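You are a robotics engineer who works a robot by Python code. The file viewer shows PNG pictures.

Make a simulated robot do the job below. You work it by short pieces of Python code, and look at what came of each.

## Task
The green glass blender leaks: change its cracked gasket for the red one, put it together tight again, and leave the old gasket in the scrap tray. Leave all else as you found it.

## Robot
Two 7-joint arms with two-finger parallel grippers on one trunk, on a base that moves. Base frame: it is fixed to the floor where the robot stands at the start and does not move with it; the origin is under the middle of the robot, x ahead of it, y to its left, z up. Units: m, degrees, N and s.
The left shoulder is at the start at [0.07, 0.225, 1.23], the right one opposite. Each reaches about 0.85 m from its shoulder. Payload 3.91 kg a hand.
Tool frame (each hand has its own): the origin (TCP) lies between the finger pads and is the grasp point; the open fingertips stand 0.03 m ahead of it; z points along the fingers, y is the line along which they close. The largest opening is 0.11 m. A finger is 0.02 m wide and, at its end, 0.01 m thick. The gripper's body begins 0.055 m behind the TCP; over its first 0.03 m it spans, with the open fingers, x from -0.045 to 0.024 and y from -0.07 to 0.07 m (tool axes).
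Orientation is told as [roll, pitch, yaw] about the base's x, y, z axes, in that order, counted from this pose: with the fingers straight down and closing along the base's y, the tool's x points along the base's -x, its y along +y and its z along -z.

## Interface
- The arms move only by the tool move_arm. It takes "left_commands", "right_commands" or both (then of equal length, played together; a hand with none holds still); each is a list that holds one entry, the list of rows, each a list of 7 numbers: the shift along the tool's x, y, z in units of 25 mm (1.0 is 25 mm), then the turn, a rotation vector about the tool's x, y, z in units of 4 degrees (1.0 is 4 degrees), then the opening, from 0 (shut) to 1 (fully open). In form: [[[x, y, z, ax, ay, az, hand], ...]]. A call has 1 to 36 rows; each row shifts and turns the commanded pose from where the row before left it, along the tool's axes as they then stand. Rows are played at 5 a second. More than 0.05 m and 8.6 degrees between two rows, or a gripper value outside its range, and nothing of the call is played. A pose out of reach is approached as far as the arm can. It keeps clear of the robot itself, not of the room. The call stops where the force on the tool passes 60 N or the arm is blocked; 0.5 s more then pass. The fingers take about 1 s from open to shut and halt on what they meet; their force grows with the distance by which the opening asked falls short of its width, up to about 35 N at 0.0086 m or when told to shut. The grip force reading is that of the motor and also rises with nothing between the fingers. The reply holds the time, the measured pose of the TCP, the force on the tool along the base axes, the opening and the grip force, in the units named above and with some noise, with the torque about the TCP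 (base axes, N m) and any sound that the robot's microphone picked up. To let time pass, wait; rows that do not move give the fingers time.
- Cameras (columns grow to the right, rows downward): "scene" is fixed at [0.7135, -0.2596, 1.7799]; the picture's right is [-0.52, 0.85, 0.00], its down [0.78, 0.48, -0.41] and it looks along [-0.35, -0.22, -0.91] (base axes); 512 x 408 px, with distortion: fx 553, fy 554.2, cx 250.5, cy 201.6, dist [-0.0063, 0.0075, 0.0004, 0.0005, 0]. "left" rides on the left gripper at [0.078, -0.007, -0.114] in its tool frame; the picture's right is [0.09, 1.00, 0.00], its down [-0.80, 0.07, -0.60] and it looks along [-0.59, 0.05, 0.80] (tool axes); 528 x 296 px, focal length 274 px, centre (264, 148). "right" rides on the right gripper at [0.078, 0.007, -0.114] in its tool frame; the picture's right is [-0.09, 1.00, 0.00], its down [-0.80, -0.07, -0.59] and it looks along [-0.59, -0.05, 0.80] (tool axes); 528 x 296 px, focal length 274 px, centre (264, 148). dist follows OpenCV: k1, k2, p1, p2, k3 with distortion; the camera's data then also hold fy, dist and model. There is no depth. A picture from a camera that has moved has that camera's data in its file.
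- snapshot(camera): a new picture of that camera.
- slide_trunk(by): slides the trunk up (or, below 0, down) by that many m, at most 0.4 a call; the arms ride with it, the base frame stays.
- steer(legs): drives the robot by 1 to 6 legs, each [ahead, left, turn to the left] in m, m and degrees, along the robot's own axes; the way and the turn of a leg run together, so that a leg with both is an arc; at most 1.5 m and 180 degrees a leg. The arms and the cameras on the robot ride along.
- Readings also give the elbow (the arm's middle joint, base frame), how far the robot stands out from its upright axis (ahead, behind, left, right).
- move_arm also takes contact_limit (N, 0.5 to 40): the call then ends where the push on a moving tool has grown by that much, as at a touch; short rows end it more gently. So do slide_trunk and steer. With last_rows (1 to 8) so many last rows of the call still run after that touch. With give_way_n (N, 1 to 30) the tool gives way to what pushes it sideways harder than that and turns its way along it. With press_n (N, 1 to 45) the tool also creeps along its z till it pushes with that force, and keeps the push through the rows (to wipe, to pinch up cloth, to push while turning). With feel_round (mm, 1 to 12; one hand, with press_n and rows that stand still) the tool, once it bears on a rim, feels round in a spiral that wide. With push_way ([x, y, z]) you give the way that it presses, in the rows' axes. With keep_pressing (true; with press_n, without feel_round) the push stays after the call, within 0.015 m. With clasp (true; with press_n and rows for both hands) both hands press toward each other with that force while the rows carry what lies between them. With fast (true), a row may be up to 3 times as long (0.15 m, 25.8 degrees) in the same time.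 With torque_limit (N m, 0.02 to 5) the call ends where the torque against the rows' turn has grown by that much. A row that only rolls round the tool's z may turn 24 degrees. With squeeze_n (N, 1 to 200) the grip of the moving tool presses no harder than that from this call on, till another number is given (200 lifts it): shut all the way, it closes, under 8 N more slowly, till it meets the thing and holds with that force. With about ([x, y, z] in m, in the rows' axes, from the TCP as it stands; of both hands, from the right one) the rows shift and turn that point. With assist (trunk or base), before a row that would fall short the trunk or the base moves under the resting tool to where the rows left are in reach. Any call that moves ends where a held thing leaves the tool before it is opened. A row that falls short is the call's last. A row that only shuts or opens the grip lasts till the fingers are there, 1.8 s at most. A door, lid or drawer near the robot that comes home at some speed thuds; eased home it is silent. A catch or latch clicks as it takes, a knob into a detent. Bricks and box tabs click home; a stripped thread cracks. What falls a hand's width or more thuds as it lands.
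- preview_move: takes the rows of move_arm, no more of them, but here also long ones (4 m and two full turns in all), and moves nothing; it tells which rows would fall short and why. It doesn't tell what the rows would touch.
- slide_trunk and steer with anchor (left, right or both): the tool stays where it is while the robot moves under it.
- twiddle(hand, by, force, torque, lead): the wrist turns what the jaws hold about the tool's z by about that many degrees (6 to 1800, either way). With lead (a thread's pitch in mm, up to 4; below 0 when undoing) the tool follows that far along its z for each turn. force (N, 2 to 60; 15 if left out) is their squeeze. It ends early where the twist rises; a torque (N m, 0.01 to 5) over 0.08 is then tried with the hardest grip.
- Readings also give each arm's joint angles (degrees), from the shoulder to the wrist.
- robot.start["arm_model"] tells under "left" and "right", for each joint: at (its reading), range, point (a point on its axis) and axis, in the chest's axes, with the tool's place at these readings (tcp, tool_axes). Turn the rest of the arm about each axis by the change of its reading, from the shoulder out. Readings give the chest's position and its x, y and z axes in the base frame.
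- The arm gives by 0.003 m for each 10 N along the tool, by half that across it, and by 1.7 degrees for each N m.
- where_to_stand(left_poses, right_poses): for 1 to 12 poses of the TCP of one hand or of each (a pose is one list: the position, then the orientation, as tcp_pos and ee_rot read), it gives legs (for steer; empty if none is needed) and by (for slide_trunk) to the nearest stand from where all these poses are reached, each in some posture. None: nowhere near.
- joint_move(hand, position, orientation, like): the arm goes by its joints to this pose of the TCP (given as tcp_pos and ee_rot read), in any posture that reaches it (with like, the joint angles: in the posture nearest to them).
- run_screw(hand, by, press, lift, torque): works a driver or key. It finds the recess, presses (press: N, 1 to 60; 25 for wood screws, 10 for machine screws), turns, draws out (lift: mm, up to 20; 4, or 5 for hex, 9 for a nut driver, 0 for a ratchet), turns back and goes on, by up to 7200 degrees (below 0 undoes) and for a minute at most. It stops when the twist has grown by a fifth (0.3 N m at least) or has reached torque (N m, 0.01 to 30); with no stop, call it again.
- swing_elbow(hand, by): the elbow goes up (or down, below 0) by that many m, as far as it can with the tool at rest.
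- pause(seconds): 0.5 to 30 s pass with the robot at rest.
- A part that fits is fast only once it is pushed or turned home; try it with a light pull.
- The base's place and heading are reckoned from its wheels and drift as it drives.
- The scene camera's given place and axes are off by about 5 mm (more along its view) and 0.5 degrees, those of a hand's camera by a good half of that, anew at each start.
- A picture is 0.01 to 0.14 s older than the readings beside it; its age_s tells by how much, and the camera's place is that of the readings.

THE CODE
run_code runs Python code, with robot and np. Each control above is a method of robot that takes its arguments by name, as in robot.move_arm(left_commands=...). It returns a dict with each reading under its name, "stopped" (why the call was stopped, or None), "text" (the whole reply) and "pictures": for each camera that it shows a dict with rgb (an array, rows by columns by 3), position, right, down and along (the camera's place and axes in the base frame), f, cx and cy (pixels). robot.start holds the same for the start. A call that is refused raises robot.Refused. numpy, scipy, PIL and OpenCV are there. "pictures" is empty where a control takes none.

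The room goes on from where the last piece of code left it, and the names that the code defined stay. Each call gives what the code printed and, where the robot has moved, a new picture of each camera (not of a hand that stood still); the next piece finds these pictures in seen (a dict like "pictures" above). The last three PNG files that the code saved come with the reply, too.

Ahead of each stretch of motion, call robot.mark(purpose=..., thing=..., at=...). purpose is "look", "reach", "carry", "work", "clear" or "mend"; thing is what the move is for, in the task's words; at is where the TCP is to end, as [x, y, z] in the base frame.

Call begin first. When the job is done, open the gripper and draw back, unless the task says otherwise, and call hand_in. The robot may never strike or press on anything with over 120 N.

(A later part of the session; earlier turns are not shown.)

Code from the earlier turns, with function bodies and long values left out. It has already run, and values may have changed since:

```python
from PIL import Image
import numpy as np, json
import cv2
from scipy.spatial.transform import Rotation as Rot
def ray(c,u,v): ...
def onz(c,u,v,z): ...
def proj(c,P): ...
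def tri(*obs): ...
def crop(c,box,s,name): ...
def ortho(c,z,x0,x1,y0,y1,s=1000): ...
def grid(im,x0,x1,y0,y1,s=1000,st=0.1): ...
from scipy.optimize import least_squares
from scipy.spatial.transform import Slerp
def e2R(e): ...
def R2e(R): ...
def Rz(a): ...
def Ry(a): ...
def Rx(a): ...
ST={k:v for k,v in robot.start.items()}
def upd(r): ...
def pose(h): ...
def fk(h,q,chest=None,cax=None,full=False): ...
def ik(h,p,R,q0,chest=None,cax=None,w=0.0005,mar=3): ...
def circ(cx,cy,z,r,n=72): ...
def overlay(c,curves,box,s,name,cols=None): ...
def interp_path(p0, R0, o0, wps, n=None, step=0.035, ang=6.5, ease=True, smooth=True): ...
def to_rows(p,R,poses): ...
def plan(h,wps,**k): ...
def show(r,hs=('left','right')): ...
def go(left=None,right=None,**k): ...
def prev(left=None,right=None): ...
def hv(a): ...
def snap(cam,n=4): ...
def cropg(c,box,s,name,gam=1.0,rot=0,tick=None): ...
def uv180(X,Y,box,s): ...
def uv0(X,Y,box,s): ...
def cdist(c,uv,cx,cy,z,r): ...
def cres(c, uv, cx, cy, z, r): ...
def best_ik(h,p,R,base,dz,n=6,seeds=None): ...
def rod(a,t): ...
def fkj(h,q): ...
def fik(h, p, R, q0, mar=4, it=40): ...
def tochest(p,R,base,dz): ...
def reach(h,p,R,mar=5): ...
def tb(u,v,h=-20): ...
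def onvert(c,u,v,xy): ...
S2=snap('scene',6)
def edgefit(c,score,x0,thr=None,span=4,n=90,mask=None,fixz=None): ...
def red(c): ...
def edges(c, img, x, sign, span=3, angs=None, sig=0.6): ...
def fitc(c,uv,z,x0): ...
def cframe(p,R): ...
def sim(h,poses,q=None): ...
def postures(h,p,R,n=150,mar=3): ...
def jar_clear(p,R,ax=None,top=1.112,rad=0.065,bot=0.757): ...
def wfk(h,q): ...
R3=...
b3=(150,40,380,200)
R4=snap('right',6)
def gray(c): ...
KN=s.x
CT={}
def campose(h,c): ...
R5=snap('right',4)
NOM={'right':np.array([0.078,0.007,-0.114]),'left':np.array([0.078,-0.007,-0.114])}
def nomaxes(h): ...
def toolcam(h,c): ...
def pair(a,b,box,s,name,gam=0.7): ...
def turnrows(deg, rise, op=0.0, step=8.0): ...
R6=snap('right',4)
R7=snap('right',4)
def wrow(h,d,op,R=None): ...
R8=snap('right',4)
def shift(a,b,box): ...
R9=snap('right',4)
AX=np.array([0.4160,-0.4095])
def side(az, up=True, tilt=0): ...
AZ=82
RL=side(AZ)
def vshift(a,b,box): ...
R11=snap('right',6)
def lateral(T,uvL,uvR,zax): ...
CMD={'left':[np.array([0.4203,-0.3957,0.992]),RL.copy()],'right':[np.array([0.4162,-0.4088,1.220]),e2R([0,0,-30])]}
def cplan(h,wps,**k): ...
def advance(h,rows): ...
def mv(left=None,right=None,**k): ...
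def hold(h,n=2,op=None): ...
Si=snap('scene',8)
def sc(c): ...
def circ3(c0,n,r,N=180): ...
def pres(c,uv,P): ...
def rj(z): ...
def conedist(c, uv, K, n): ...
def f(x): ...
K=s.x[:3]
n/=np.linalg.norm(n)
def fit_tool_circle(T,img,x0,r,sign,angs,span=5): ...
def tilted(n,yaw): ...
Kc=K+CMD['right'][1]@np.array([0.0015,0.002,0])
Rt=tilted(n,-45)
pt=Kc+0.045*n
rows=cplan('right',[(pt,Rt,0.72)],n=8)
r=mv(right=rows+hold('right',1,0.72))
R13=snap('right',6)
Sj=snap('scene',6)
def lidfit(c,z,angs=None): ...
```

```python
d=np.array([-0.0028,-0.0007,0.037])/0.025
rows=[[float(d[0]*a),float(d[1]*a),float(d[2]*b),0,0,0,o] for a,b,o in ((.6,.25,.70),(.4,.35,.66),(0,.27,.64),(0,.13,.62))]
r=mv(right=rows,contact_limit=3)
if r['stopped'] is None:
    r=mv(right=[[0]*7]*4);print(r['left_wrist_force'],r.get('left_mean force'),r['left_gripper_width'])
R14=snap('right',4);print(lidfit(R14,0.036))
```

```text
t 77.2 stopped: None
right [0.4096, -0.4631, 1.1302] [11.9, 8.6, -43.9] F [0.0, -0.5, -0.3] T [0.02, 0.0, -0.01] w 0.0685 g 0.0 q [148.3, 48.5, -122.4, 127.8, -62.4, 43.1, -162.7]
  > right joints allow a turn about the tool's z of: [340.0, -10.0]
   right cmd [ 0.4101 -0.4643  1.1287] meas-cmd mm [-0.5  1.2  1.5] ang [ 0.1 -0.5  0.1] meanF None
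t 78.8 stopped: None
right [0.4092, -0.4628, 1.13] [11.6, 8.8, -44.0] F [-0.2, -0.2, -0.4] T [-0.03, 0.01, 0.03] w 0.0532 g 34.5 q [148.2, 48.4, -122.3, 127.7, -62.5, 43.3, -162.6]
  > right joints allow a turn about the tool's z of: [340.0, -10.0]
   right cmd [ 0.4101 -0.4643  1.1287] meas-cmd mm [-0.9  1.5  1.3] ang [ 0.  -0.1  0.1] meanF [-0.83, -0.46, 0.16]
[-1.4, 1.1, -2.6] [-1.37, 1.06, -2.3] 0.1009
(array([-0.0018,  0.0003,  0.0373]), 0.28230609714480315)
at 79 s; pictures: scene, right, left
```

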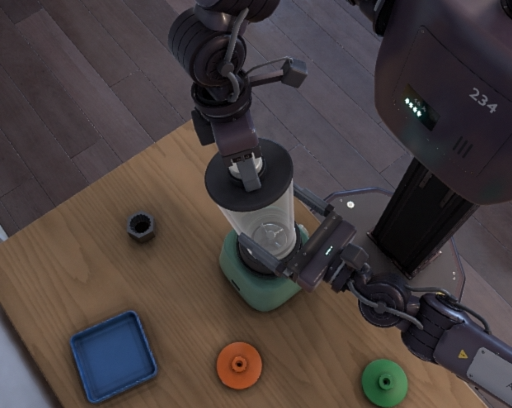

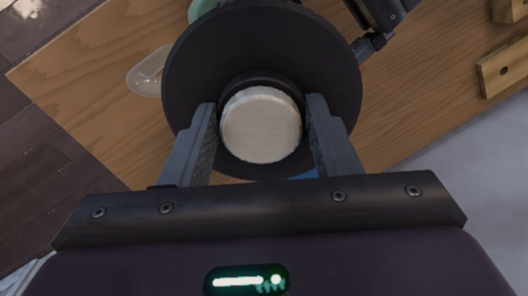

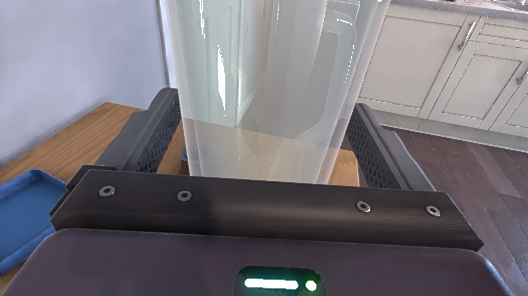

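```python
r=mv(left=[[0,0,0,0,0,0,1.0]]*4);print(r['right_wrist_force'],r.get('right_mean force'),r['right_ft_torque'])
R15=snap('right',4);print(lidfit(R15,0.036));Sk=snap('scene',8);Lk=snap('left',4)
pair(Si,Sk,(215,180,325,295),7,'s.png',0.6)
```

```text
t 80.3 stopped: None
left [0.4199, -0.3958, 1.0086] [41.8, 89.9, 123.9] F [-0.1, -0.4, -0.5] T [0.01, -0.02, 0.01] w 0.11 g 0.1 q [65.9, 51.4, -113.7, 126.2, 23.0, 7.0, -127.0]
  > left joints allow a turn about the tool's z of: [50.0, -310.0]
   left cmd [ 0.4203 -0.3957  1.006 ] meas-cmd mm [-0.4 -0.1  2.6] ang [0.1 0.1 0.1] meanF [-0.39, 0.34, -1.25]
[-1.2, -0.9, -0.4] [-0.79, 0.29, -0.04] [-0.07, 0.08, 0.06]
(array([-0.0018,  0.0003,  0.0374]), 0.26449027530218244)
at 80 s; pictures: scene, left, s.png
```

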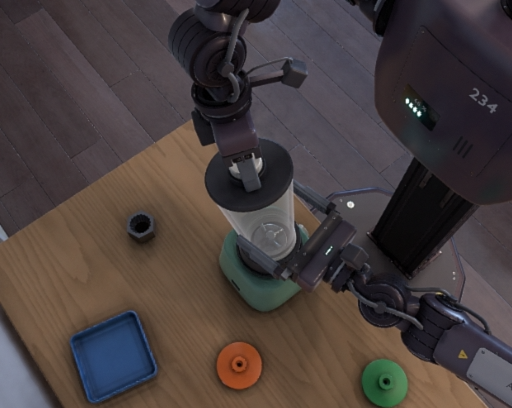

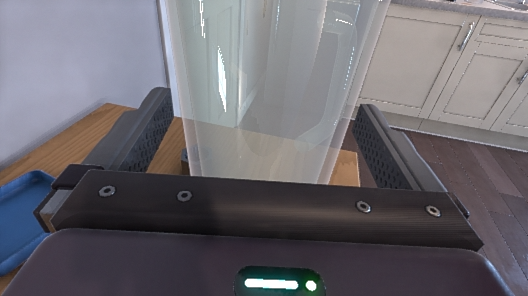

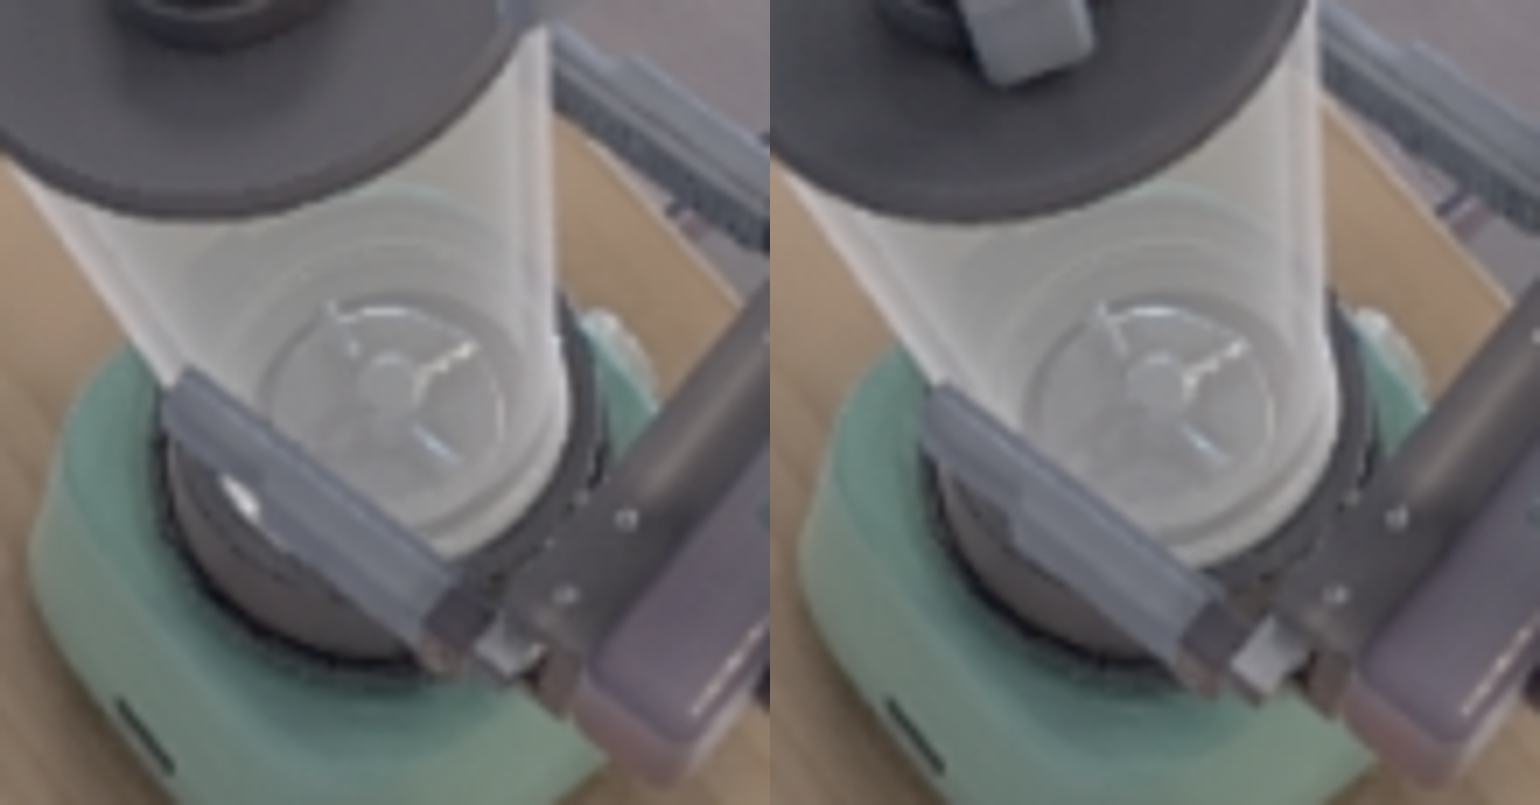

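```python
pW=np.r_[AX,0.975]+0.115*hv(AZ)+0.002*hv(AZ-90)
r=mv(left=cplan('left',[(CMD['left'][0]+0.03*hv(AZ),RL,1.0),(pW,RL,1.0)],n=7)+hold('left',2,1.0))
Ll=snap('left',8);cropg(Ll,(180,60,350,190),8,'l.png',0.7)
```

```text
t 82.2 stopped: None
left [0.4337, -0.296, 0.9777] [44.4, 89.9, 126.5] F [0.8, -1.0, -0.5] T [-0.03, 0.03, -0.02] w 0.11 g 0.2 q [63.5, 69.9, -119.1, 128.1, 21.8, 24.7, -132.7]
  > left joints allow a turn about the tool's z of: [40.0, -310.0]
   left cmd [ 0.434  -0.2959  0.975 ] meas-cmd mm [-0.3 -0.1  2.7] ang [0.1 0.1 0.1] meanF [-0.11, 0.2, 0.2]
at 82 s; pictures: scene, left, l.png
```

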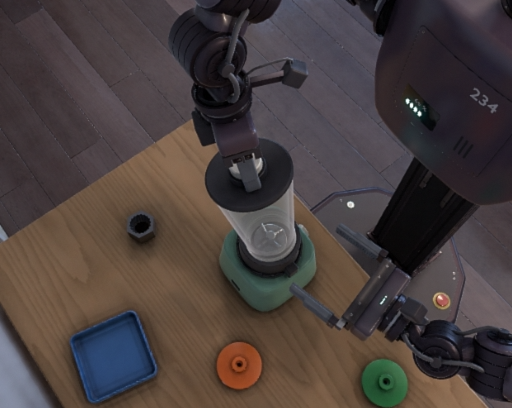

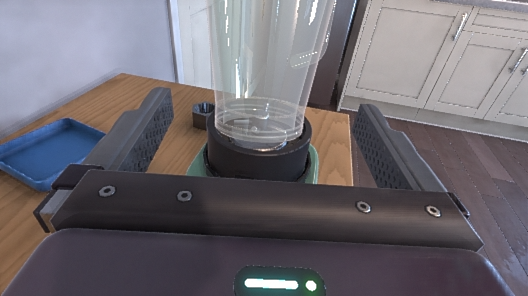

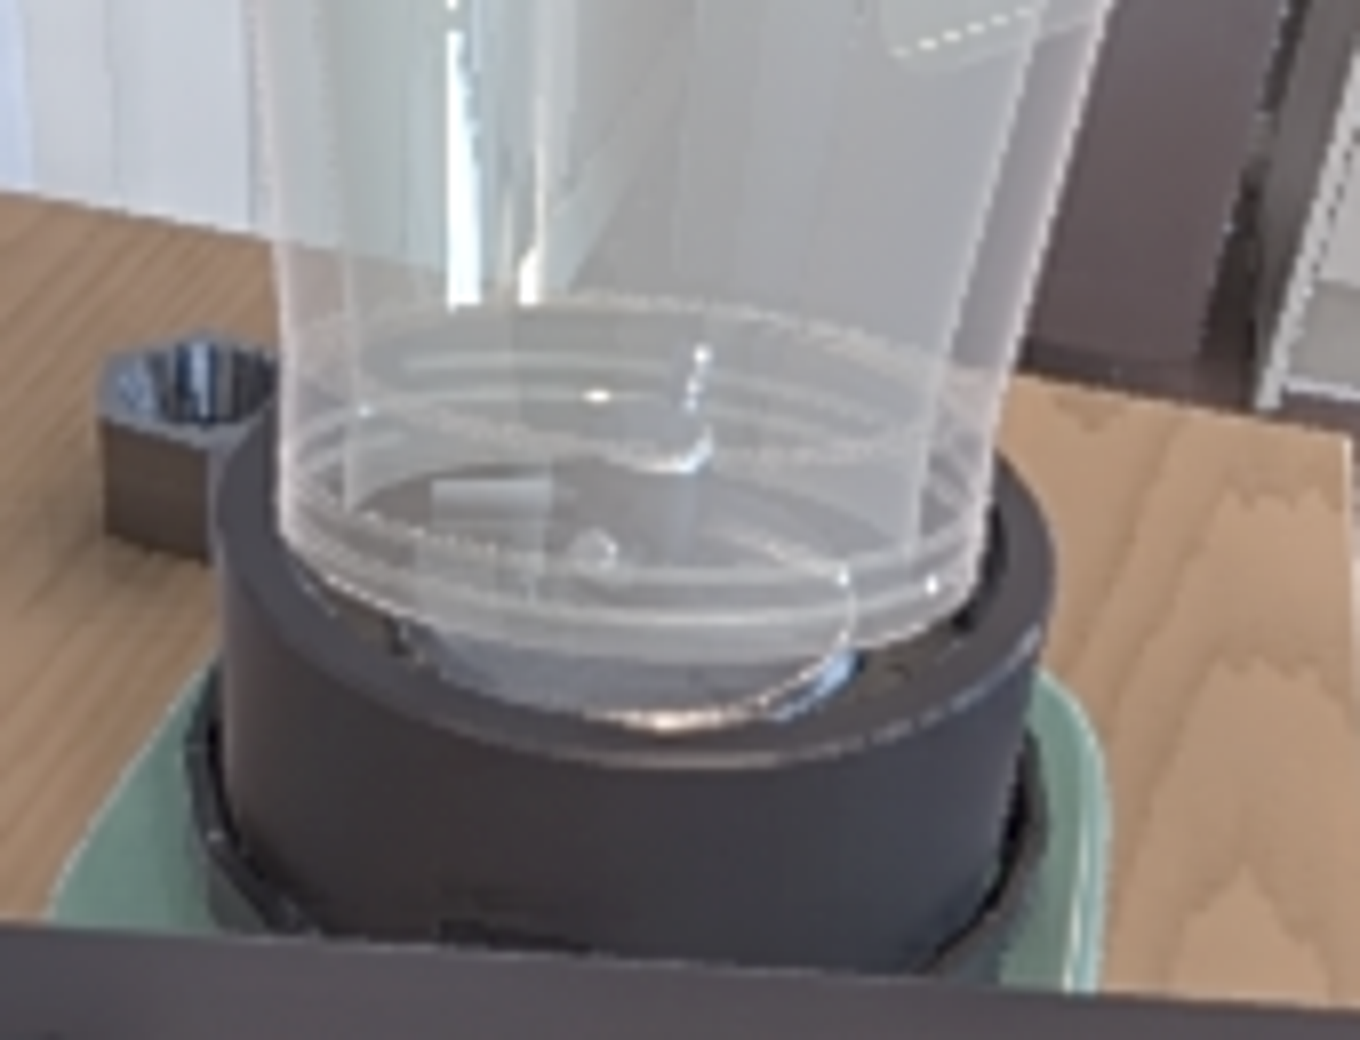

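```python
bl=(180,60,350,190)
neck=[uv0(*q,bl,8) for q in [(330,580),(450,625),(600,652),(750,662),(870,648),(950,615),(283,530)]]
colL=[uv0(*q,bl,8) for q in [(213,510),(290,640),(450,728),(700,768),(900,738),(1030,650),(1057,570),(1010,465),(245,430)]]
s=least_squares(lambda x:cres(Ll,colL,*x,0.05),[*AX,0.914],diff_step=1e-3,x_scale=.001);print('collar',s.x,np.round(s.fun,1));CL=s.x
pr,Rr=pose('right');nn=-CMD['right'][1][:,2];K=pr+Rr@np.array([-0.0018,0.0003,0.0373-0.0265]);print(K,nn)
s=least_squares(lambda x:pres(Ll,neck,circ3(K-x[0]*nn+x[1]*hv(AZ-90),nn,x[2])),[0.215,0.001,0.041],diff_step=1e-2,x_scale=.001);print('neck',s.x,np.round(s.fun,1))
N=K-s.x[0]*nn+s.x[1]*hv(AZ-90);print(N)
overlay(Ll,[circ(*CL,0.05),circ(*CL,0.0435),circ3(N,nn,s.x[2])],bl,8,'l.png')
```

```text
collar [ 0.4175 -0.4074  0.9196] [-0.2  0.5  0.2 -0.1 -0.4 -0.   0.2  0.1 -0.1]
[ 0.4107 -0.4607  1.1179] [-0.0304 -0.2483  0.9682]
neck [0.2095 0.0007 0.042 ] [ 0.1  0.3  0.2 -0.4 -0.3  0.3 -0.1]
[ 0.4178 -0.4088  0.9151]
at 82 s; pictures: l.png
```

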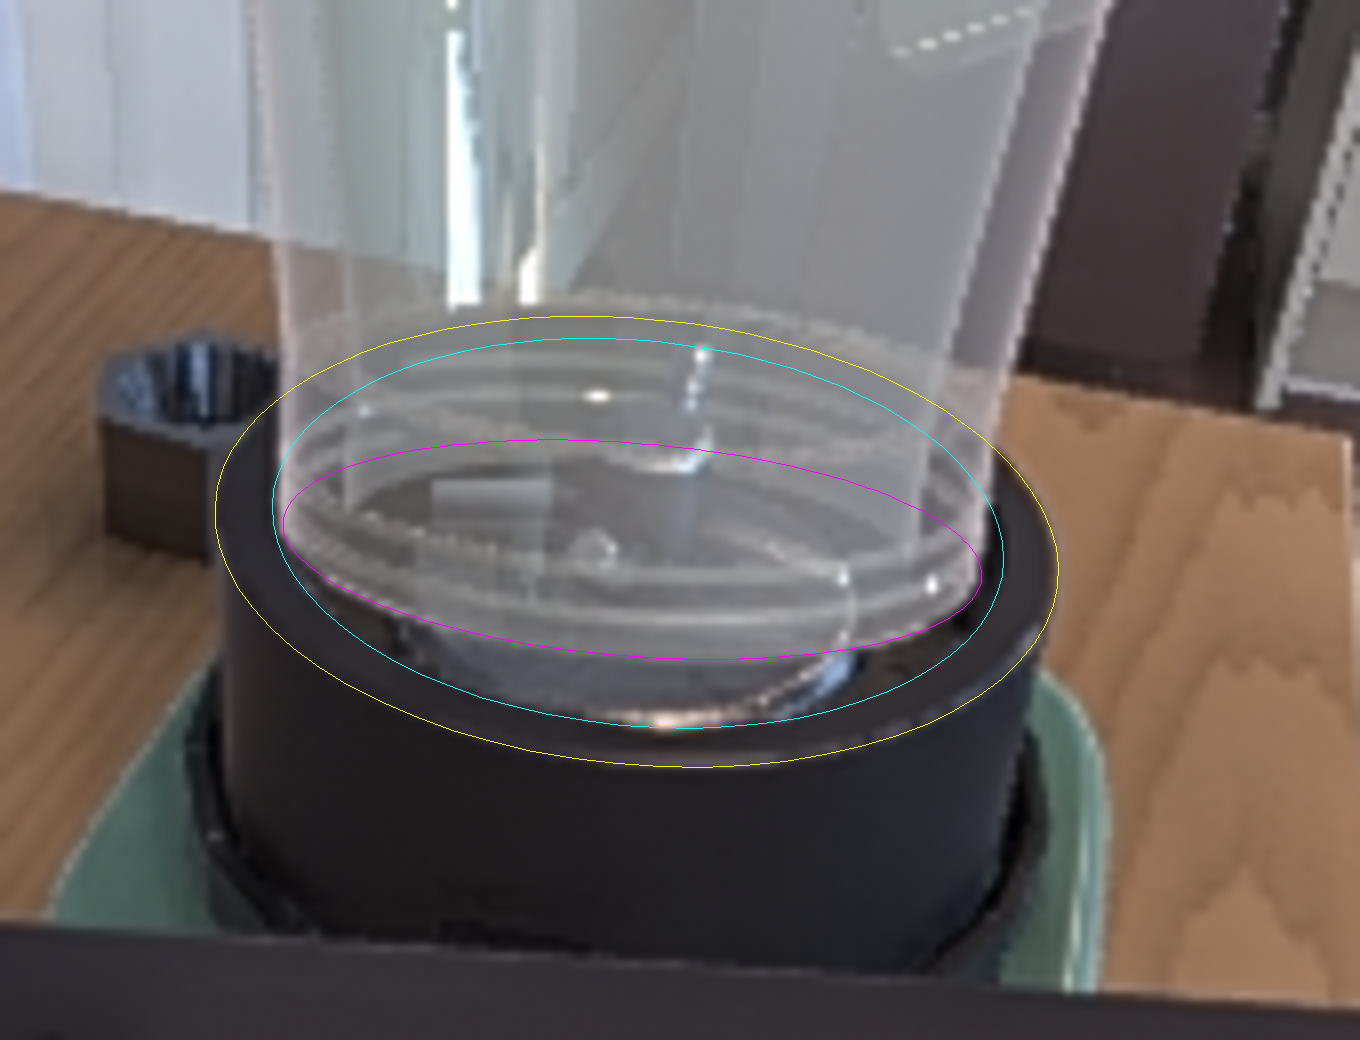

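```python
Rv=e2R([0,0,-45]);p0,R0_=CMD['right']
offm=np.array([-0.0008,0.0013,0.0013])   # measured minus commanded so far
lt=np.array([-0.0018,0.0003,0.0373-0.0265+0.2095])  # neck centre in the tool frame
N0=p0+R0_@lt;N1=np.r_[AX,0.9130]-offm;print(N0,N1)
sl=Slerp([0,1],Rot.from_matrix([R0_,Rv]))
def rpose(s):
    R=sl(s).as_matrix();return (N0+(N1-N0)*s-R@lt,R,0.0)
rows=to_rows(p0,R0_,[rpose(s) for s in (0.05,0.15,0.27,0.39,0.47,0.5)])
r=mv(right=rows+hold('right',3));print(r['right_ft_torque'])
Lm=snap('left',6);cropg(Lm,(180,60,350,190),7,'l.png',0.7)
```

```text
[ 0.4183 -0.4106  0.9152] [ 0.4168 -0.4108  0.9117]
t 84.1 stopped: None
right [0.4123, -0.4364, 1.1311] [5.7, 4.3, -44.7] F [-1.2, -1.4, -0.6] T [-0.12, 0.15, 0.04] w 0.0532 g 34.5 q [147.8, 38.5, -118.0, 127.1, -63.3, 43.0, -155.7]
  > right joints allow a turn about the tool's z of: [330.0, -20.0]
   right cmd [ 0.4127 -0.4372  1.1321] meas-cmd mm [-0.4  0.8 -1. ] ang [-0.1 -0.1  0.1] meanF [-1.09, -2.08, -0.07]
[-0.12, 0.15, 0.04]
at 84 s; pictures: scene, right, left, l.png
```

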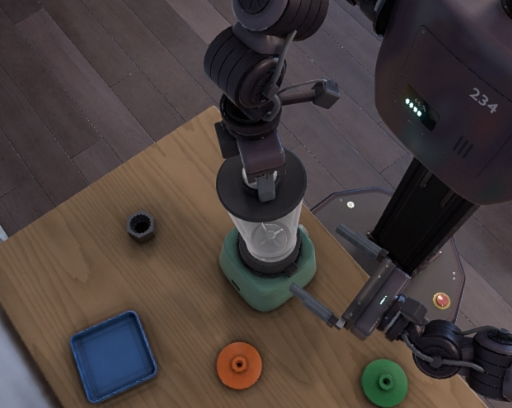

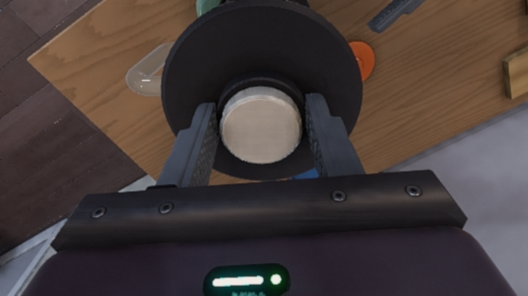

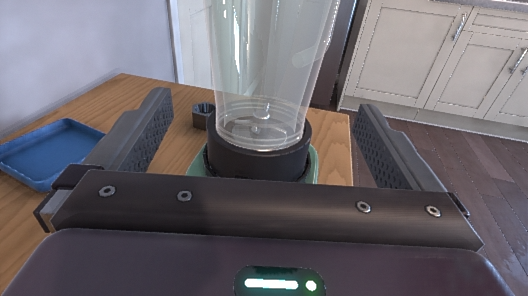

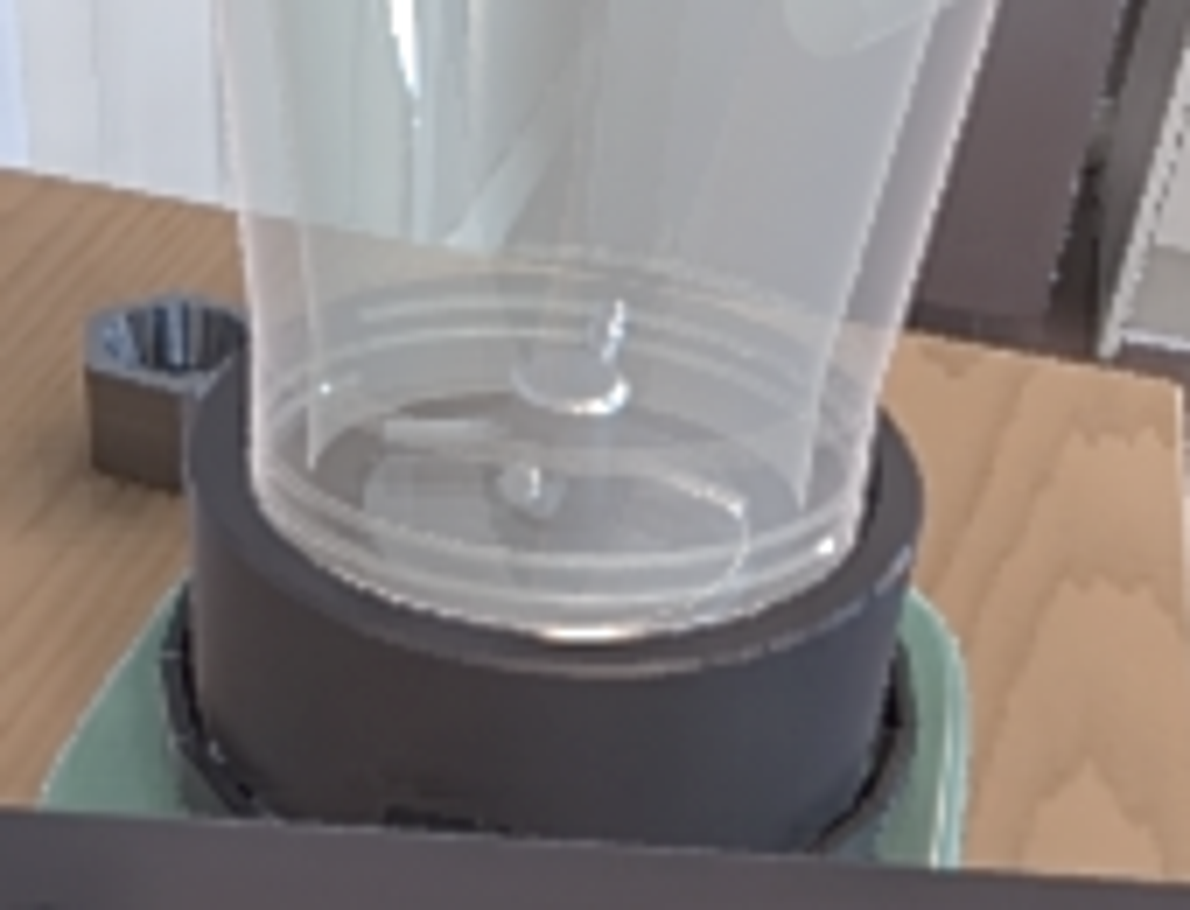

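```python
rows=to_rows(*CMD['right'],[rpose(s) for s in (0.55,0.65,0.77,0.88,0.96,1.0)])
r=mv(right=rows+hold('right',3));print(r['right_ft_torque'])
Ln=snap('left',6);cropg(Ln,(180,60,350,190),7,'l.png',0.7);R16=snap('right',4);print(lidfit(R16,0.036))
```

```text
t 86.0 stopped: None
right [0.4143, -0.4082, 1.132] [0.3, -0.1, -44.8] F [-0.7, -1.7, -1.1] T [0.14, -0.12, 0.01] w 0.0531 g 34.1 q [147.6, 28.8, -114.1, 125.5, -64.6, 43.3, -149.7]
  > right joints allow a turn about the tool's z of: [320.0, -20.0]
   right cmd [ 0.4153 -0.4097  1.132 ] meas-cmd mm [-1.   1.5 -0. ] ang [ 0.1 -0.3  0.2] meanF [-0.25, -1.68, -1.81]
[0.14, -0.12, 0.01]
(array([-0.0015, -0.0002,  0.036 ]), 0.4669674081602121)
at 86 s; pictures: scene, right, left, l.png
```

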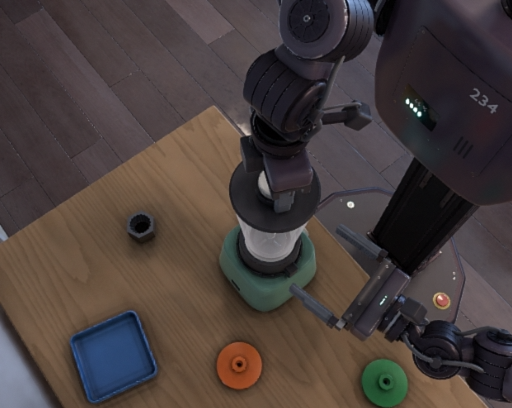

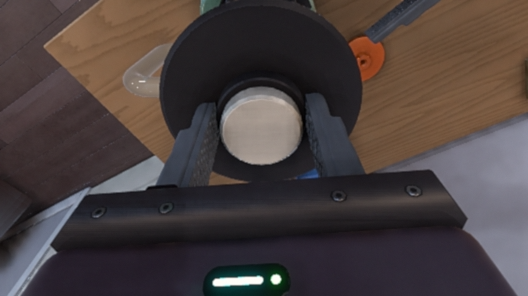

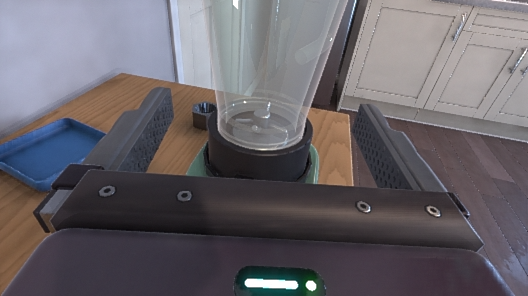

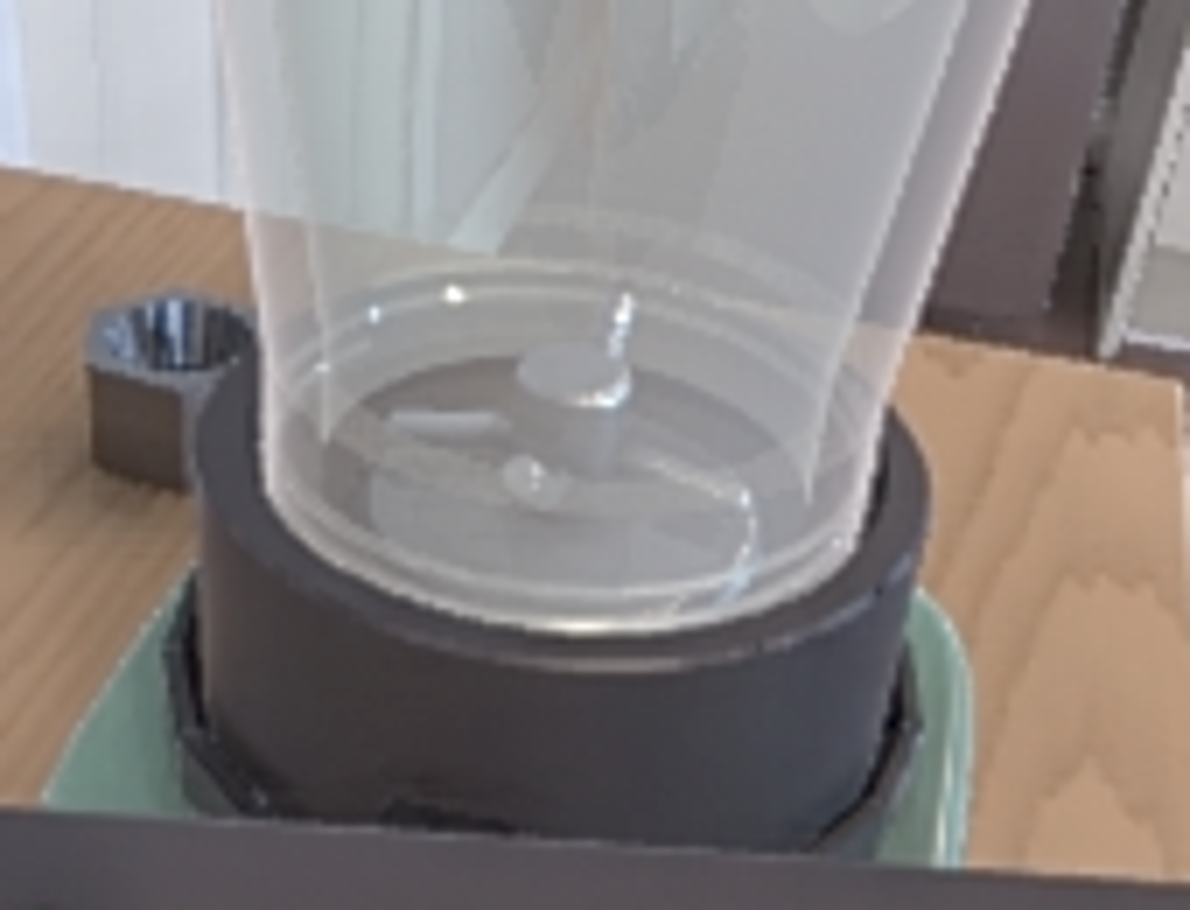

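```python
Sl=snap('scene',6)
c0=np.array(ST['chest position']);C0=np.array(ST['chest axes']).T
def ch(p): return (C0.T@(np.r_[p[:2],1.23]-c0))[:2]
def wd(x,y): return (c0+C0@np.array([x,y,0]))[:2]
OW=onz(sc(S2),239.3,364.5,0.775);GW=onz(sc(S2),386,382,0.775)
print('orange',OW,ch(OW),onz(R3,*uv0(300,105,b3,5),0.775),'green',GW,ch(GW),onz(R4,416,55,0.775),onz(R5,432,63,0.775))
print('tray',[onz(sc(S2),*p,0.782) for p in [(134,310),(69,340),(89,404),(159,373)]])
print('base foot',[ (onz(sc(S2),*p,0.762),ch(onz(sc(S2),*p,0.762))) for p in [(264,311),(315,272),(220,262),(290,296),(240,294)]])
JS=wd(0.39,0.125);print(JS)
RL2=side(AZ,True,10)
gl=0.012*hv(AZ)+0.002*hv(AZ-90)
for nm,dz,xy in (('at collar',0,AX),('up',0.04,AX),('over',0.04,JS),('down',-0.157,JS)):
    pl=np.r_[xy,0.995+dz]+gl;pr_=np.r_[xy,1.132+dz]
    print(nm,fik('left',*cframe(pl,RL2),[64,50,-115,124,24,8,-128]),fik('right',*cframe(pr_,Rv),ST['right_joint angles']))
im=ortho(sc(S2),0.757,0.2,0.9,-0.75,0.05,s=1400)
def px(p): return (int((0.05-p[1])*1400),int((0.9-p[0])*1400))
cv2.circle(im,px(JS),int(0.042*1400),(255,255,0),1);cv2.circle(im,px(JS),int(0.062*1400),(0,255,255),1);cv2.line(im,px(JS),px(JS+0.112*hv(225)[:2]),(255,0,255),3)
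BS=wd(0.525,-0.08);cv2.circle(im,px(BS),int(0.042*1400),(255,255,0),1)
Image.fromarray(im).save('top.png')
```

```text
orange [ 0.6045 -0.3552  0.775 ] [0.5053 0.0372] [ 0.6078 -0.354   0.775 ] green [ 0.4958 -0.1219  0.775 ] [0.3217 0.2175] [ 0.4976 -0.1264  0.775 ] [ 0.4966 -0.1282  0.775 ]
tray [array([ 0.6245, -0.569 ,  0.782 ]), array([ 0.7287, -0.6357,  0.782 ]), array([ 0.7946, -0.5382,  0.782 ]), array([ 0.6907, -0.4661,  0.782 ])]
base foot [(array([ 0.4977, -0.3682,  0.762 ]), array([ 0.4098, -0.0125])), (array([ 0.3823, -0.3237,  0.762 ]), array([ 0.2861, -0.0112])), (array([ 0.4607, -0.4893,  0.762 ]), array([ 0.4176, -0.1389])), (array([ 0.4479, -0.3412,  0.762 ]), array([ 0.3536, -0.0046])), (array([ 0.4938, -0.4232,  0.762 ]), array([ 0.4254, -0.0654]))]
[ 0.5274 -0.2325]
at collar (array([  71.5494,   50.7646, -113.5959,  127.9101,   13.4127,   -1.223 , -122.3424]), np.float64(6.321677627741995e-05)) (array([ 147.5448,   28.6972, -114.8713,  124.6644,  -64.9305,   43.5291, -150.7821]), np.float64(6.002128295920886e-05))
up (array([  76.49  ,   52.921 , -111.0823,  132.4229,    9.5905,   -3.6642, -117.0638]), np.float64(2.8156776087961043e-06)) (array([ 152.0941,   28.3429, -113.6964,  121.1454,  -68.3049,   50.0426, -154.3728]), np.float64(3.190837437951433e-05))
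over (array([  86.3831,   88.501 , -114.7102,  126.9288,   -3.0799,   35.8977, -119.327 ]), np.float64(1.1386052872643246e-05)) (array([ 144.5283,  -10.0987, -111.0877,   83.4848,  -62.7789,   56.5946, -147.945 ]), np.float64(1.4823124004067252e-05))
down (array([  61.119 ,   63.4442, -122.1933,   98.1916,   24.3619,   40.1884, -126.4482]), np.float64(2.3016732415640686e-06)) (array([ 122.0814,  -13.8865, -118.856 ,   90.2212,  -52.3085,   30.8141, -138.9503]), np.float64(1.1479324023795191e-05))
at 86 s; pictures: top.png
```

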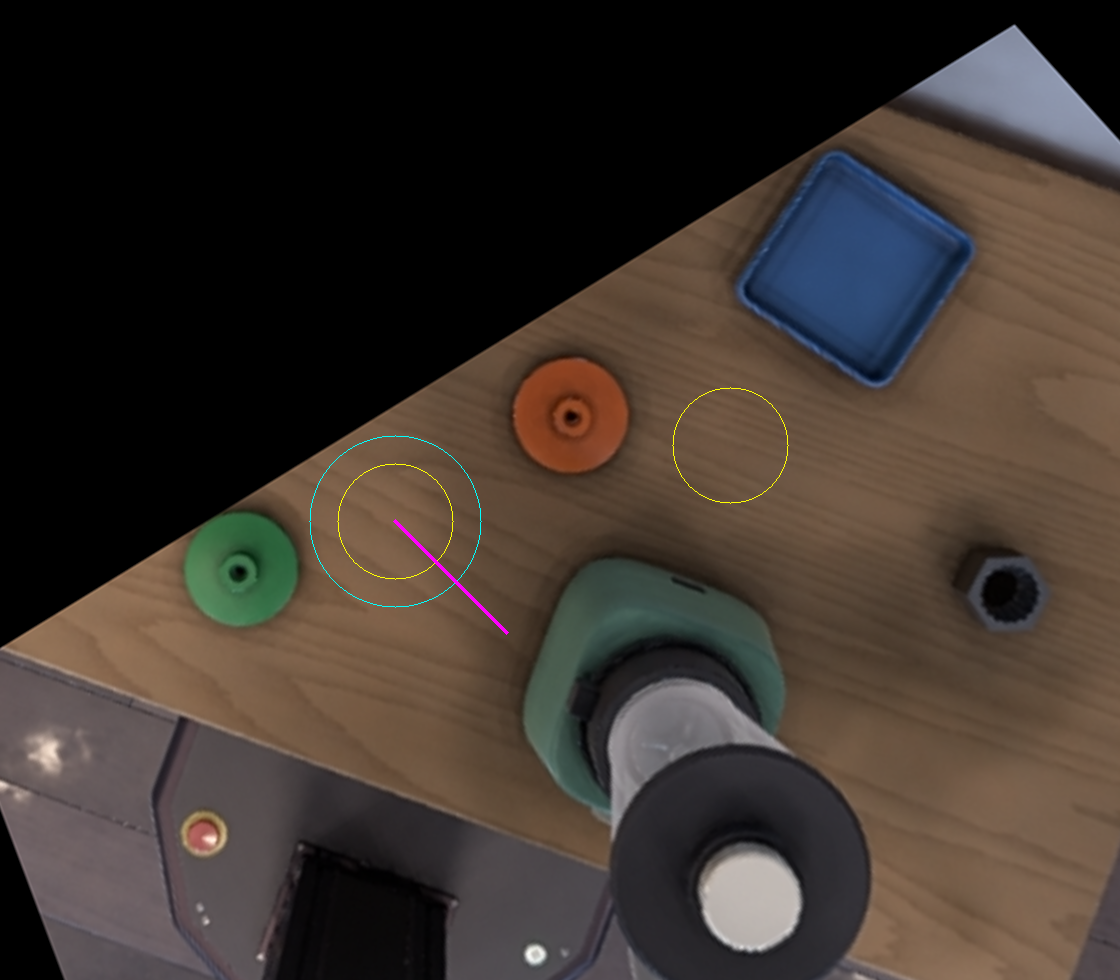

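```python
CMD['left'][0]=CMD['left'][0]+np.array([-0.0003,0,0.0026])
pG2=np.r_[AX,0.995]+0.012*hv(AZ)+0.0012*hv(AZ-90)
robot.mark(purpose="mend",thing="blender jar (new grip on its body, the right hand steadying the top)",at=[float(x) for x in pG2])
r=mv(left=cplan('left',[(pG2+0.045*hv(AZ)+[0,0,0.004],RL2,1.0),(pG2,RL2,1.0)],n=8)+hold('left',1,1.0),contact_limit=5)
Lo=snap('left',6);cropg(Lo,(100,0,420,200),4.5,'l.png',0.8);print(r['right_wrist_force'])
```

```text
t 90.8 stopped: None
left [0.4185, -0.3988, 0.9924] [0.6, 80.1, 82.3] F [-0.4, 0.1, -0.3] T [-0.01, -0.01, 0.0] w 0.11 g 0.1 q [70.4, 51.5, -113.0, 128.3, 13.1, -0.6, -123.4]
  > left joints allow a turn about the tool's z of: [50.0, -300.0]
   left cmd [ 0.4189 -0.3978  0.995 ] meas-cmd mm [-0.4 -1.  -2.6] ang [-0.1  0.1 -0.3] meanF None
[0.4, -1.1, -1.6]
at 91 s; pictures: scene, left, l.png
```

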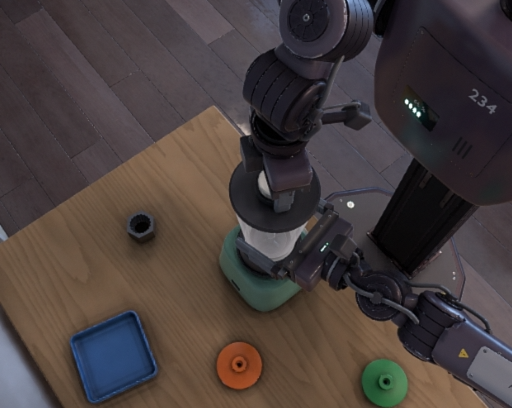

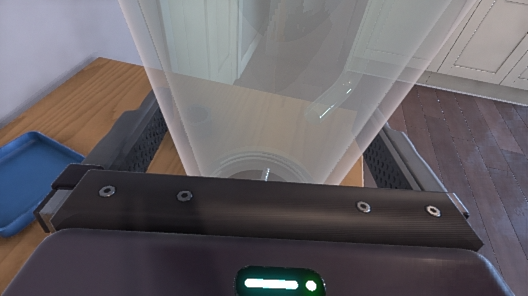

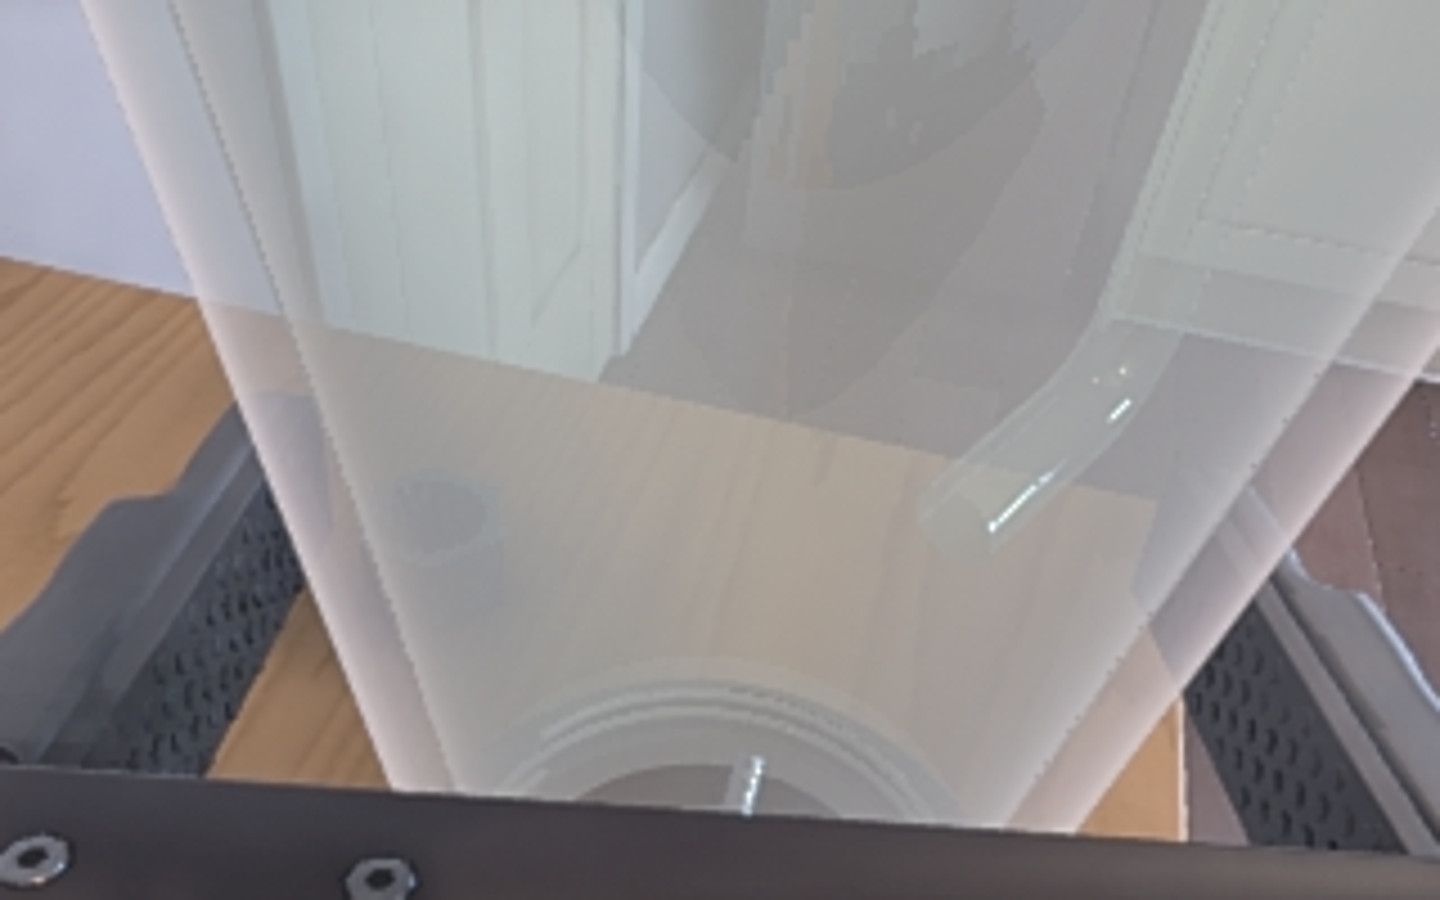

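```python
r=mv(left=[[0]*7]*4);print(r.get('right_mean force'))
Lp=snap('left',6)
def both(deltas,n,extra=0,**k):
    L=cplan('left',[(CMD['left'][0]+d,CMD['left'][1],0) for d in deltas],n=n)+hold('left',extra,0)
    Rr=cplan('right',[(CMD['right'][0]+d,CMD['right'][1],0) for d in deltas],n=n)+hold('right',extra,0)
    return L,Rr
PL0=CMD['left'][0].copy();PR0=CMD['right'][0].copy()
robot.mark(purpose="carry",thing="blender jar (off its collar, to the table)",at=[float(JS[0]),float(JS[1]),0.975])
L,Rr=both([np.array([0,0,0.002])],2,0)
L=cplan('left',[(CMD['left'][0]+[0,0,0.007],RL2,0)],n=3)+hold('left',3,0)
Rr=cplan('right',[(CMD['right'][0]+[0,0,0.005],Rv,0)],n=3)+hold('right',3,0)
r=mv(left=L,right=Rr)
Lq=snap('left',6);print('jar in left picture',shift(Lp,Lq,(140,60,165,100)),shift(Lp,Lq,(235,145,285,168)))
pair(Lp,Lq,(130,40,420,190),2.7,'l.png',0.8)
```

```text
t 91.9 stopped: None
left [0.4192, -0.3979, 0.9934] [1.3, 80.1, 82.9] F [-2.4, 1.4, -0.2] T [0.07, 0.1, -0.19] w 0.1011 g 34.4 q [70.3, 51.6, -112.9, 128.4, 13.1, -0.6, -123.3]
  > left joints allow a turn about the tool's z of: [50.0, -300.0]
   left cmd [ 0.4189 -0.3978  0.995 ] meas-cmd mm [ 0.3 -0.1 -1.6] ang [-0.1  0.2 -0.4] meanF [-1.32, 0.72, -0.14]
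[0.86, -1.69, -2.36]
t 93.4 stopped: None
left [0.4193, -0.3987, 0.9991] [0.1, 79.9, 81.8] F [-0.5, 1.7, -12.4] T [0.04, -0.01, -0.12] w 0.1011 g 34.5 q [71.0, 51.9, -112.4, 129.2, 12.2, -1.2, -122.7]
right [0.4159, -0.4094, 1.1385] [0.4, -0.3, -44.6] F [0.4, -0.9, 3.3] T [-0.06, -0.18, 0.09] w 0.0531 g 34.7 q [148.5, 28.7, -113.6, 125.0, -65.2, 44.3, -150.1]
  > left joints allow a turn about the tool's z of: [50.0, -300.0]
  > right joints allow a turn about the tool's z of: [320.0, -20.0]
   left cmd [ 0.4189 -0.3978  1.002 ] meas-cmd mm [ 0.4 -0.9 -2.9] ang [ 0.1  0.  -0.3] meanF [-1.23, 1.65, -12.19]
   right cmd [ 0.4153 -0.4097  1.137 ] meas-cmd mm [0.6 0.3 1.5] ang [ 0.1 -0.5  0.4] meanF [0.62, -1.19, -0.19]
jar in left picture [0.2829 1.6478 0.9992] [ 0.0222 -0.8561  0.9788]
at 93 s; pictures: scene, right, left, l.png
```

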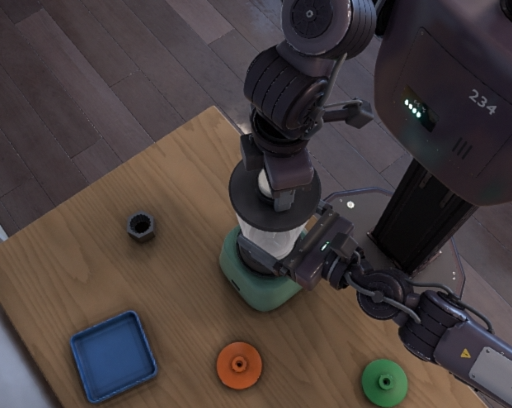

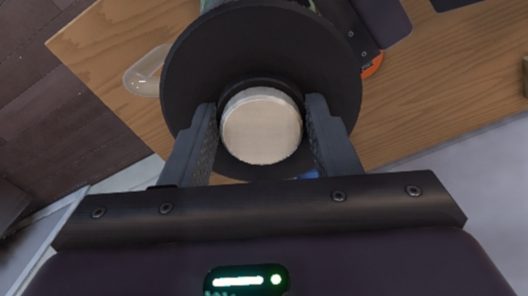

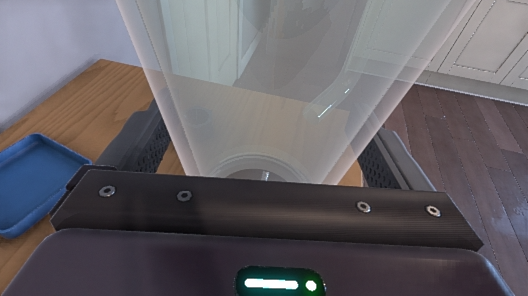

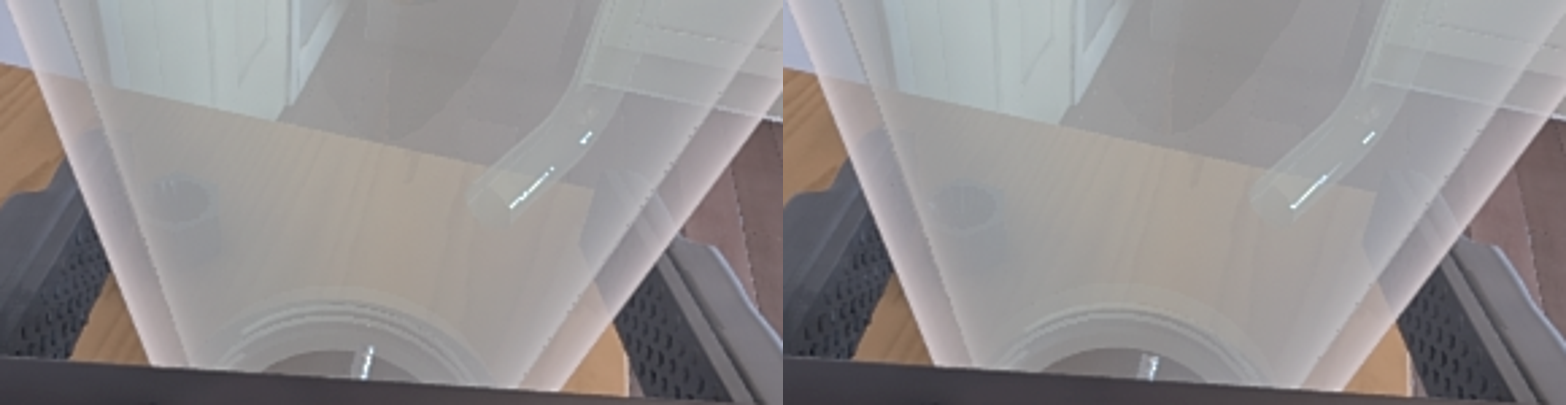

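```python
dxy=np.r_[JS-AX,0]
full=[np.array([0,0,0.034]),dxy*0.35+[0,0,0.042],dxy*0.85+[0,0,0.025],dxy+[0,0,-0.03],dxy+[0,0,-0.147]]
L,Rr=both(full,32);prev(left=L,right=Rr)
L,Rr=both([np.array([0,0,0.036])],6,2)
for x in Rr[:2]: x[2]+=0.0004/0.025
r=mv(left=L,right=Rr)
Sm=snap('scene',6);cropg(Sm,(205,130,375,325),5,'s.png',0.7);Lr=snap('left',4);print(shift(Lq,Lr,(235,140,285,160)))
```

```text
every row is in reach
t 95.1 stopped: None
left [0.4184, -0.3987, 1.0354] [0.8, 79.7, 82.4] F [1.0, 0.5, -17.9] T [0.16, 0.12, -0.11] w 0.1011 g 35.4 q [76.6, 53.7, -110.8, 133.4, 8.9, -3.7, -117.0]
right [0.4161, -0.4082, 1.1747] [0.4, -0.1, -44.6] F [-0.4, -0.2, 6.9] T [0.04, -0.11, 0.12] w 0.0531 g 34.9 q [152.5, 28.4, -112.5, 121.4, -68.7, 50.5, -154.0]
  > left joints allow a turn about the tool's z of: [60.0, -300.0]
  > right joints allow a turn about the tool's z of: [330.0, -20.0]
   left cmd [ 0.4189 -0.3978  1.038 ] meas-cmd mm [-0.5 -0.9 -2.6] ang [ 0.3  0.1 -0.4] meanF [0.73, 0.74, -16.99]
   right cmd [ 0.4153 -0.4097  1.1722] meas-cmd mm [0.8 1.5 2.5] ang [ 0.2 -0.4  0.4] meanF [-0.9, -0.7, 6.39]
[ 0.1567 -0.1654  0.9927]
at 95 s; pictures: scene, right, left, s.png
```

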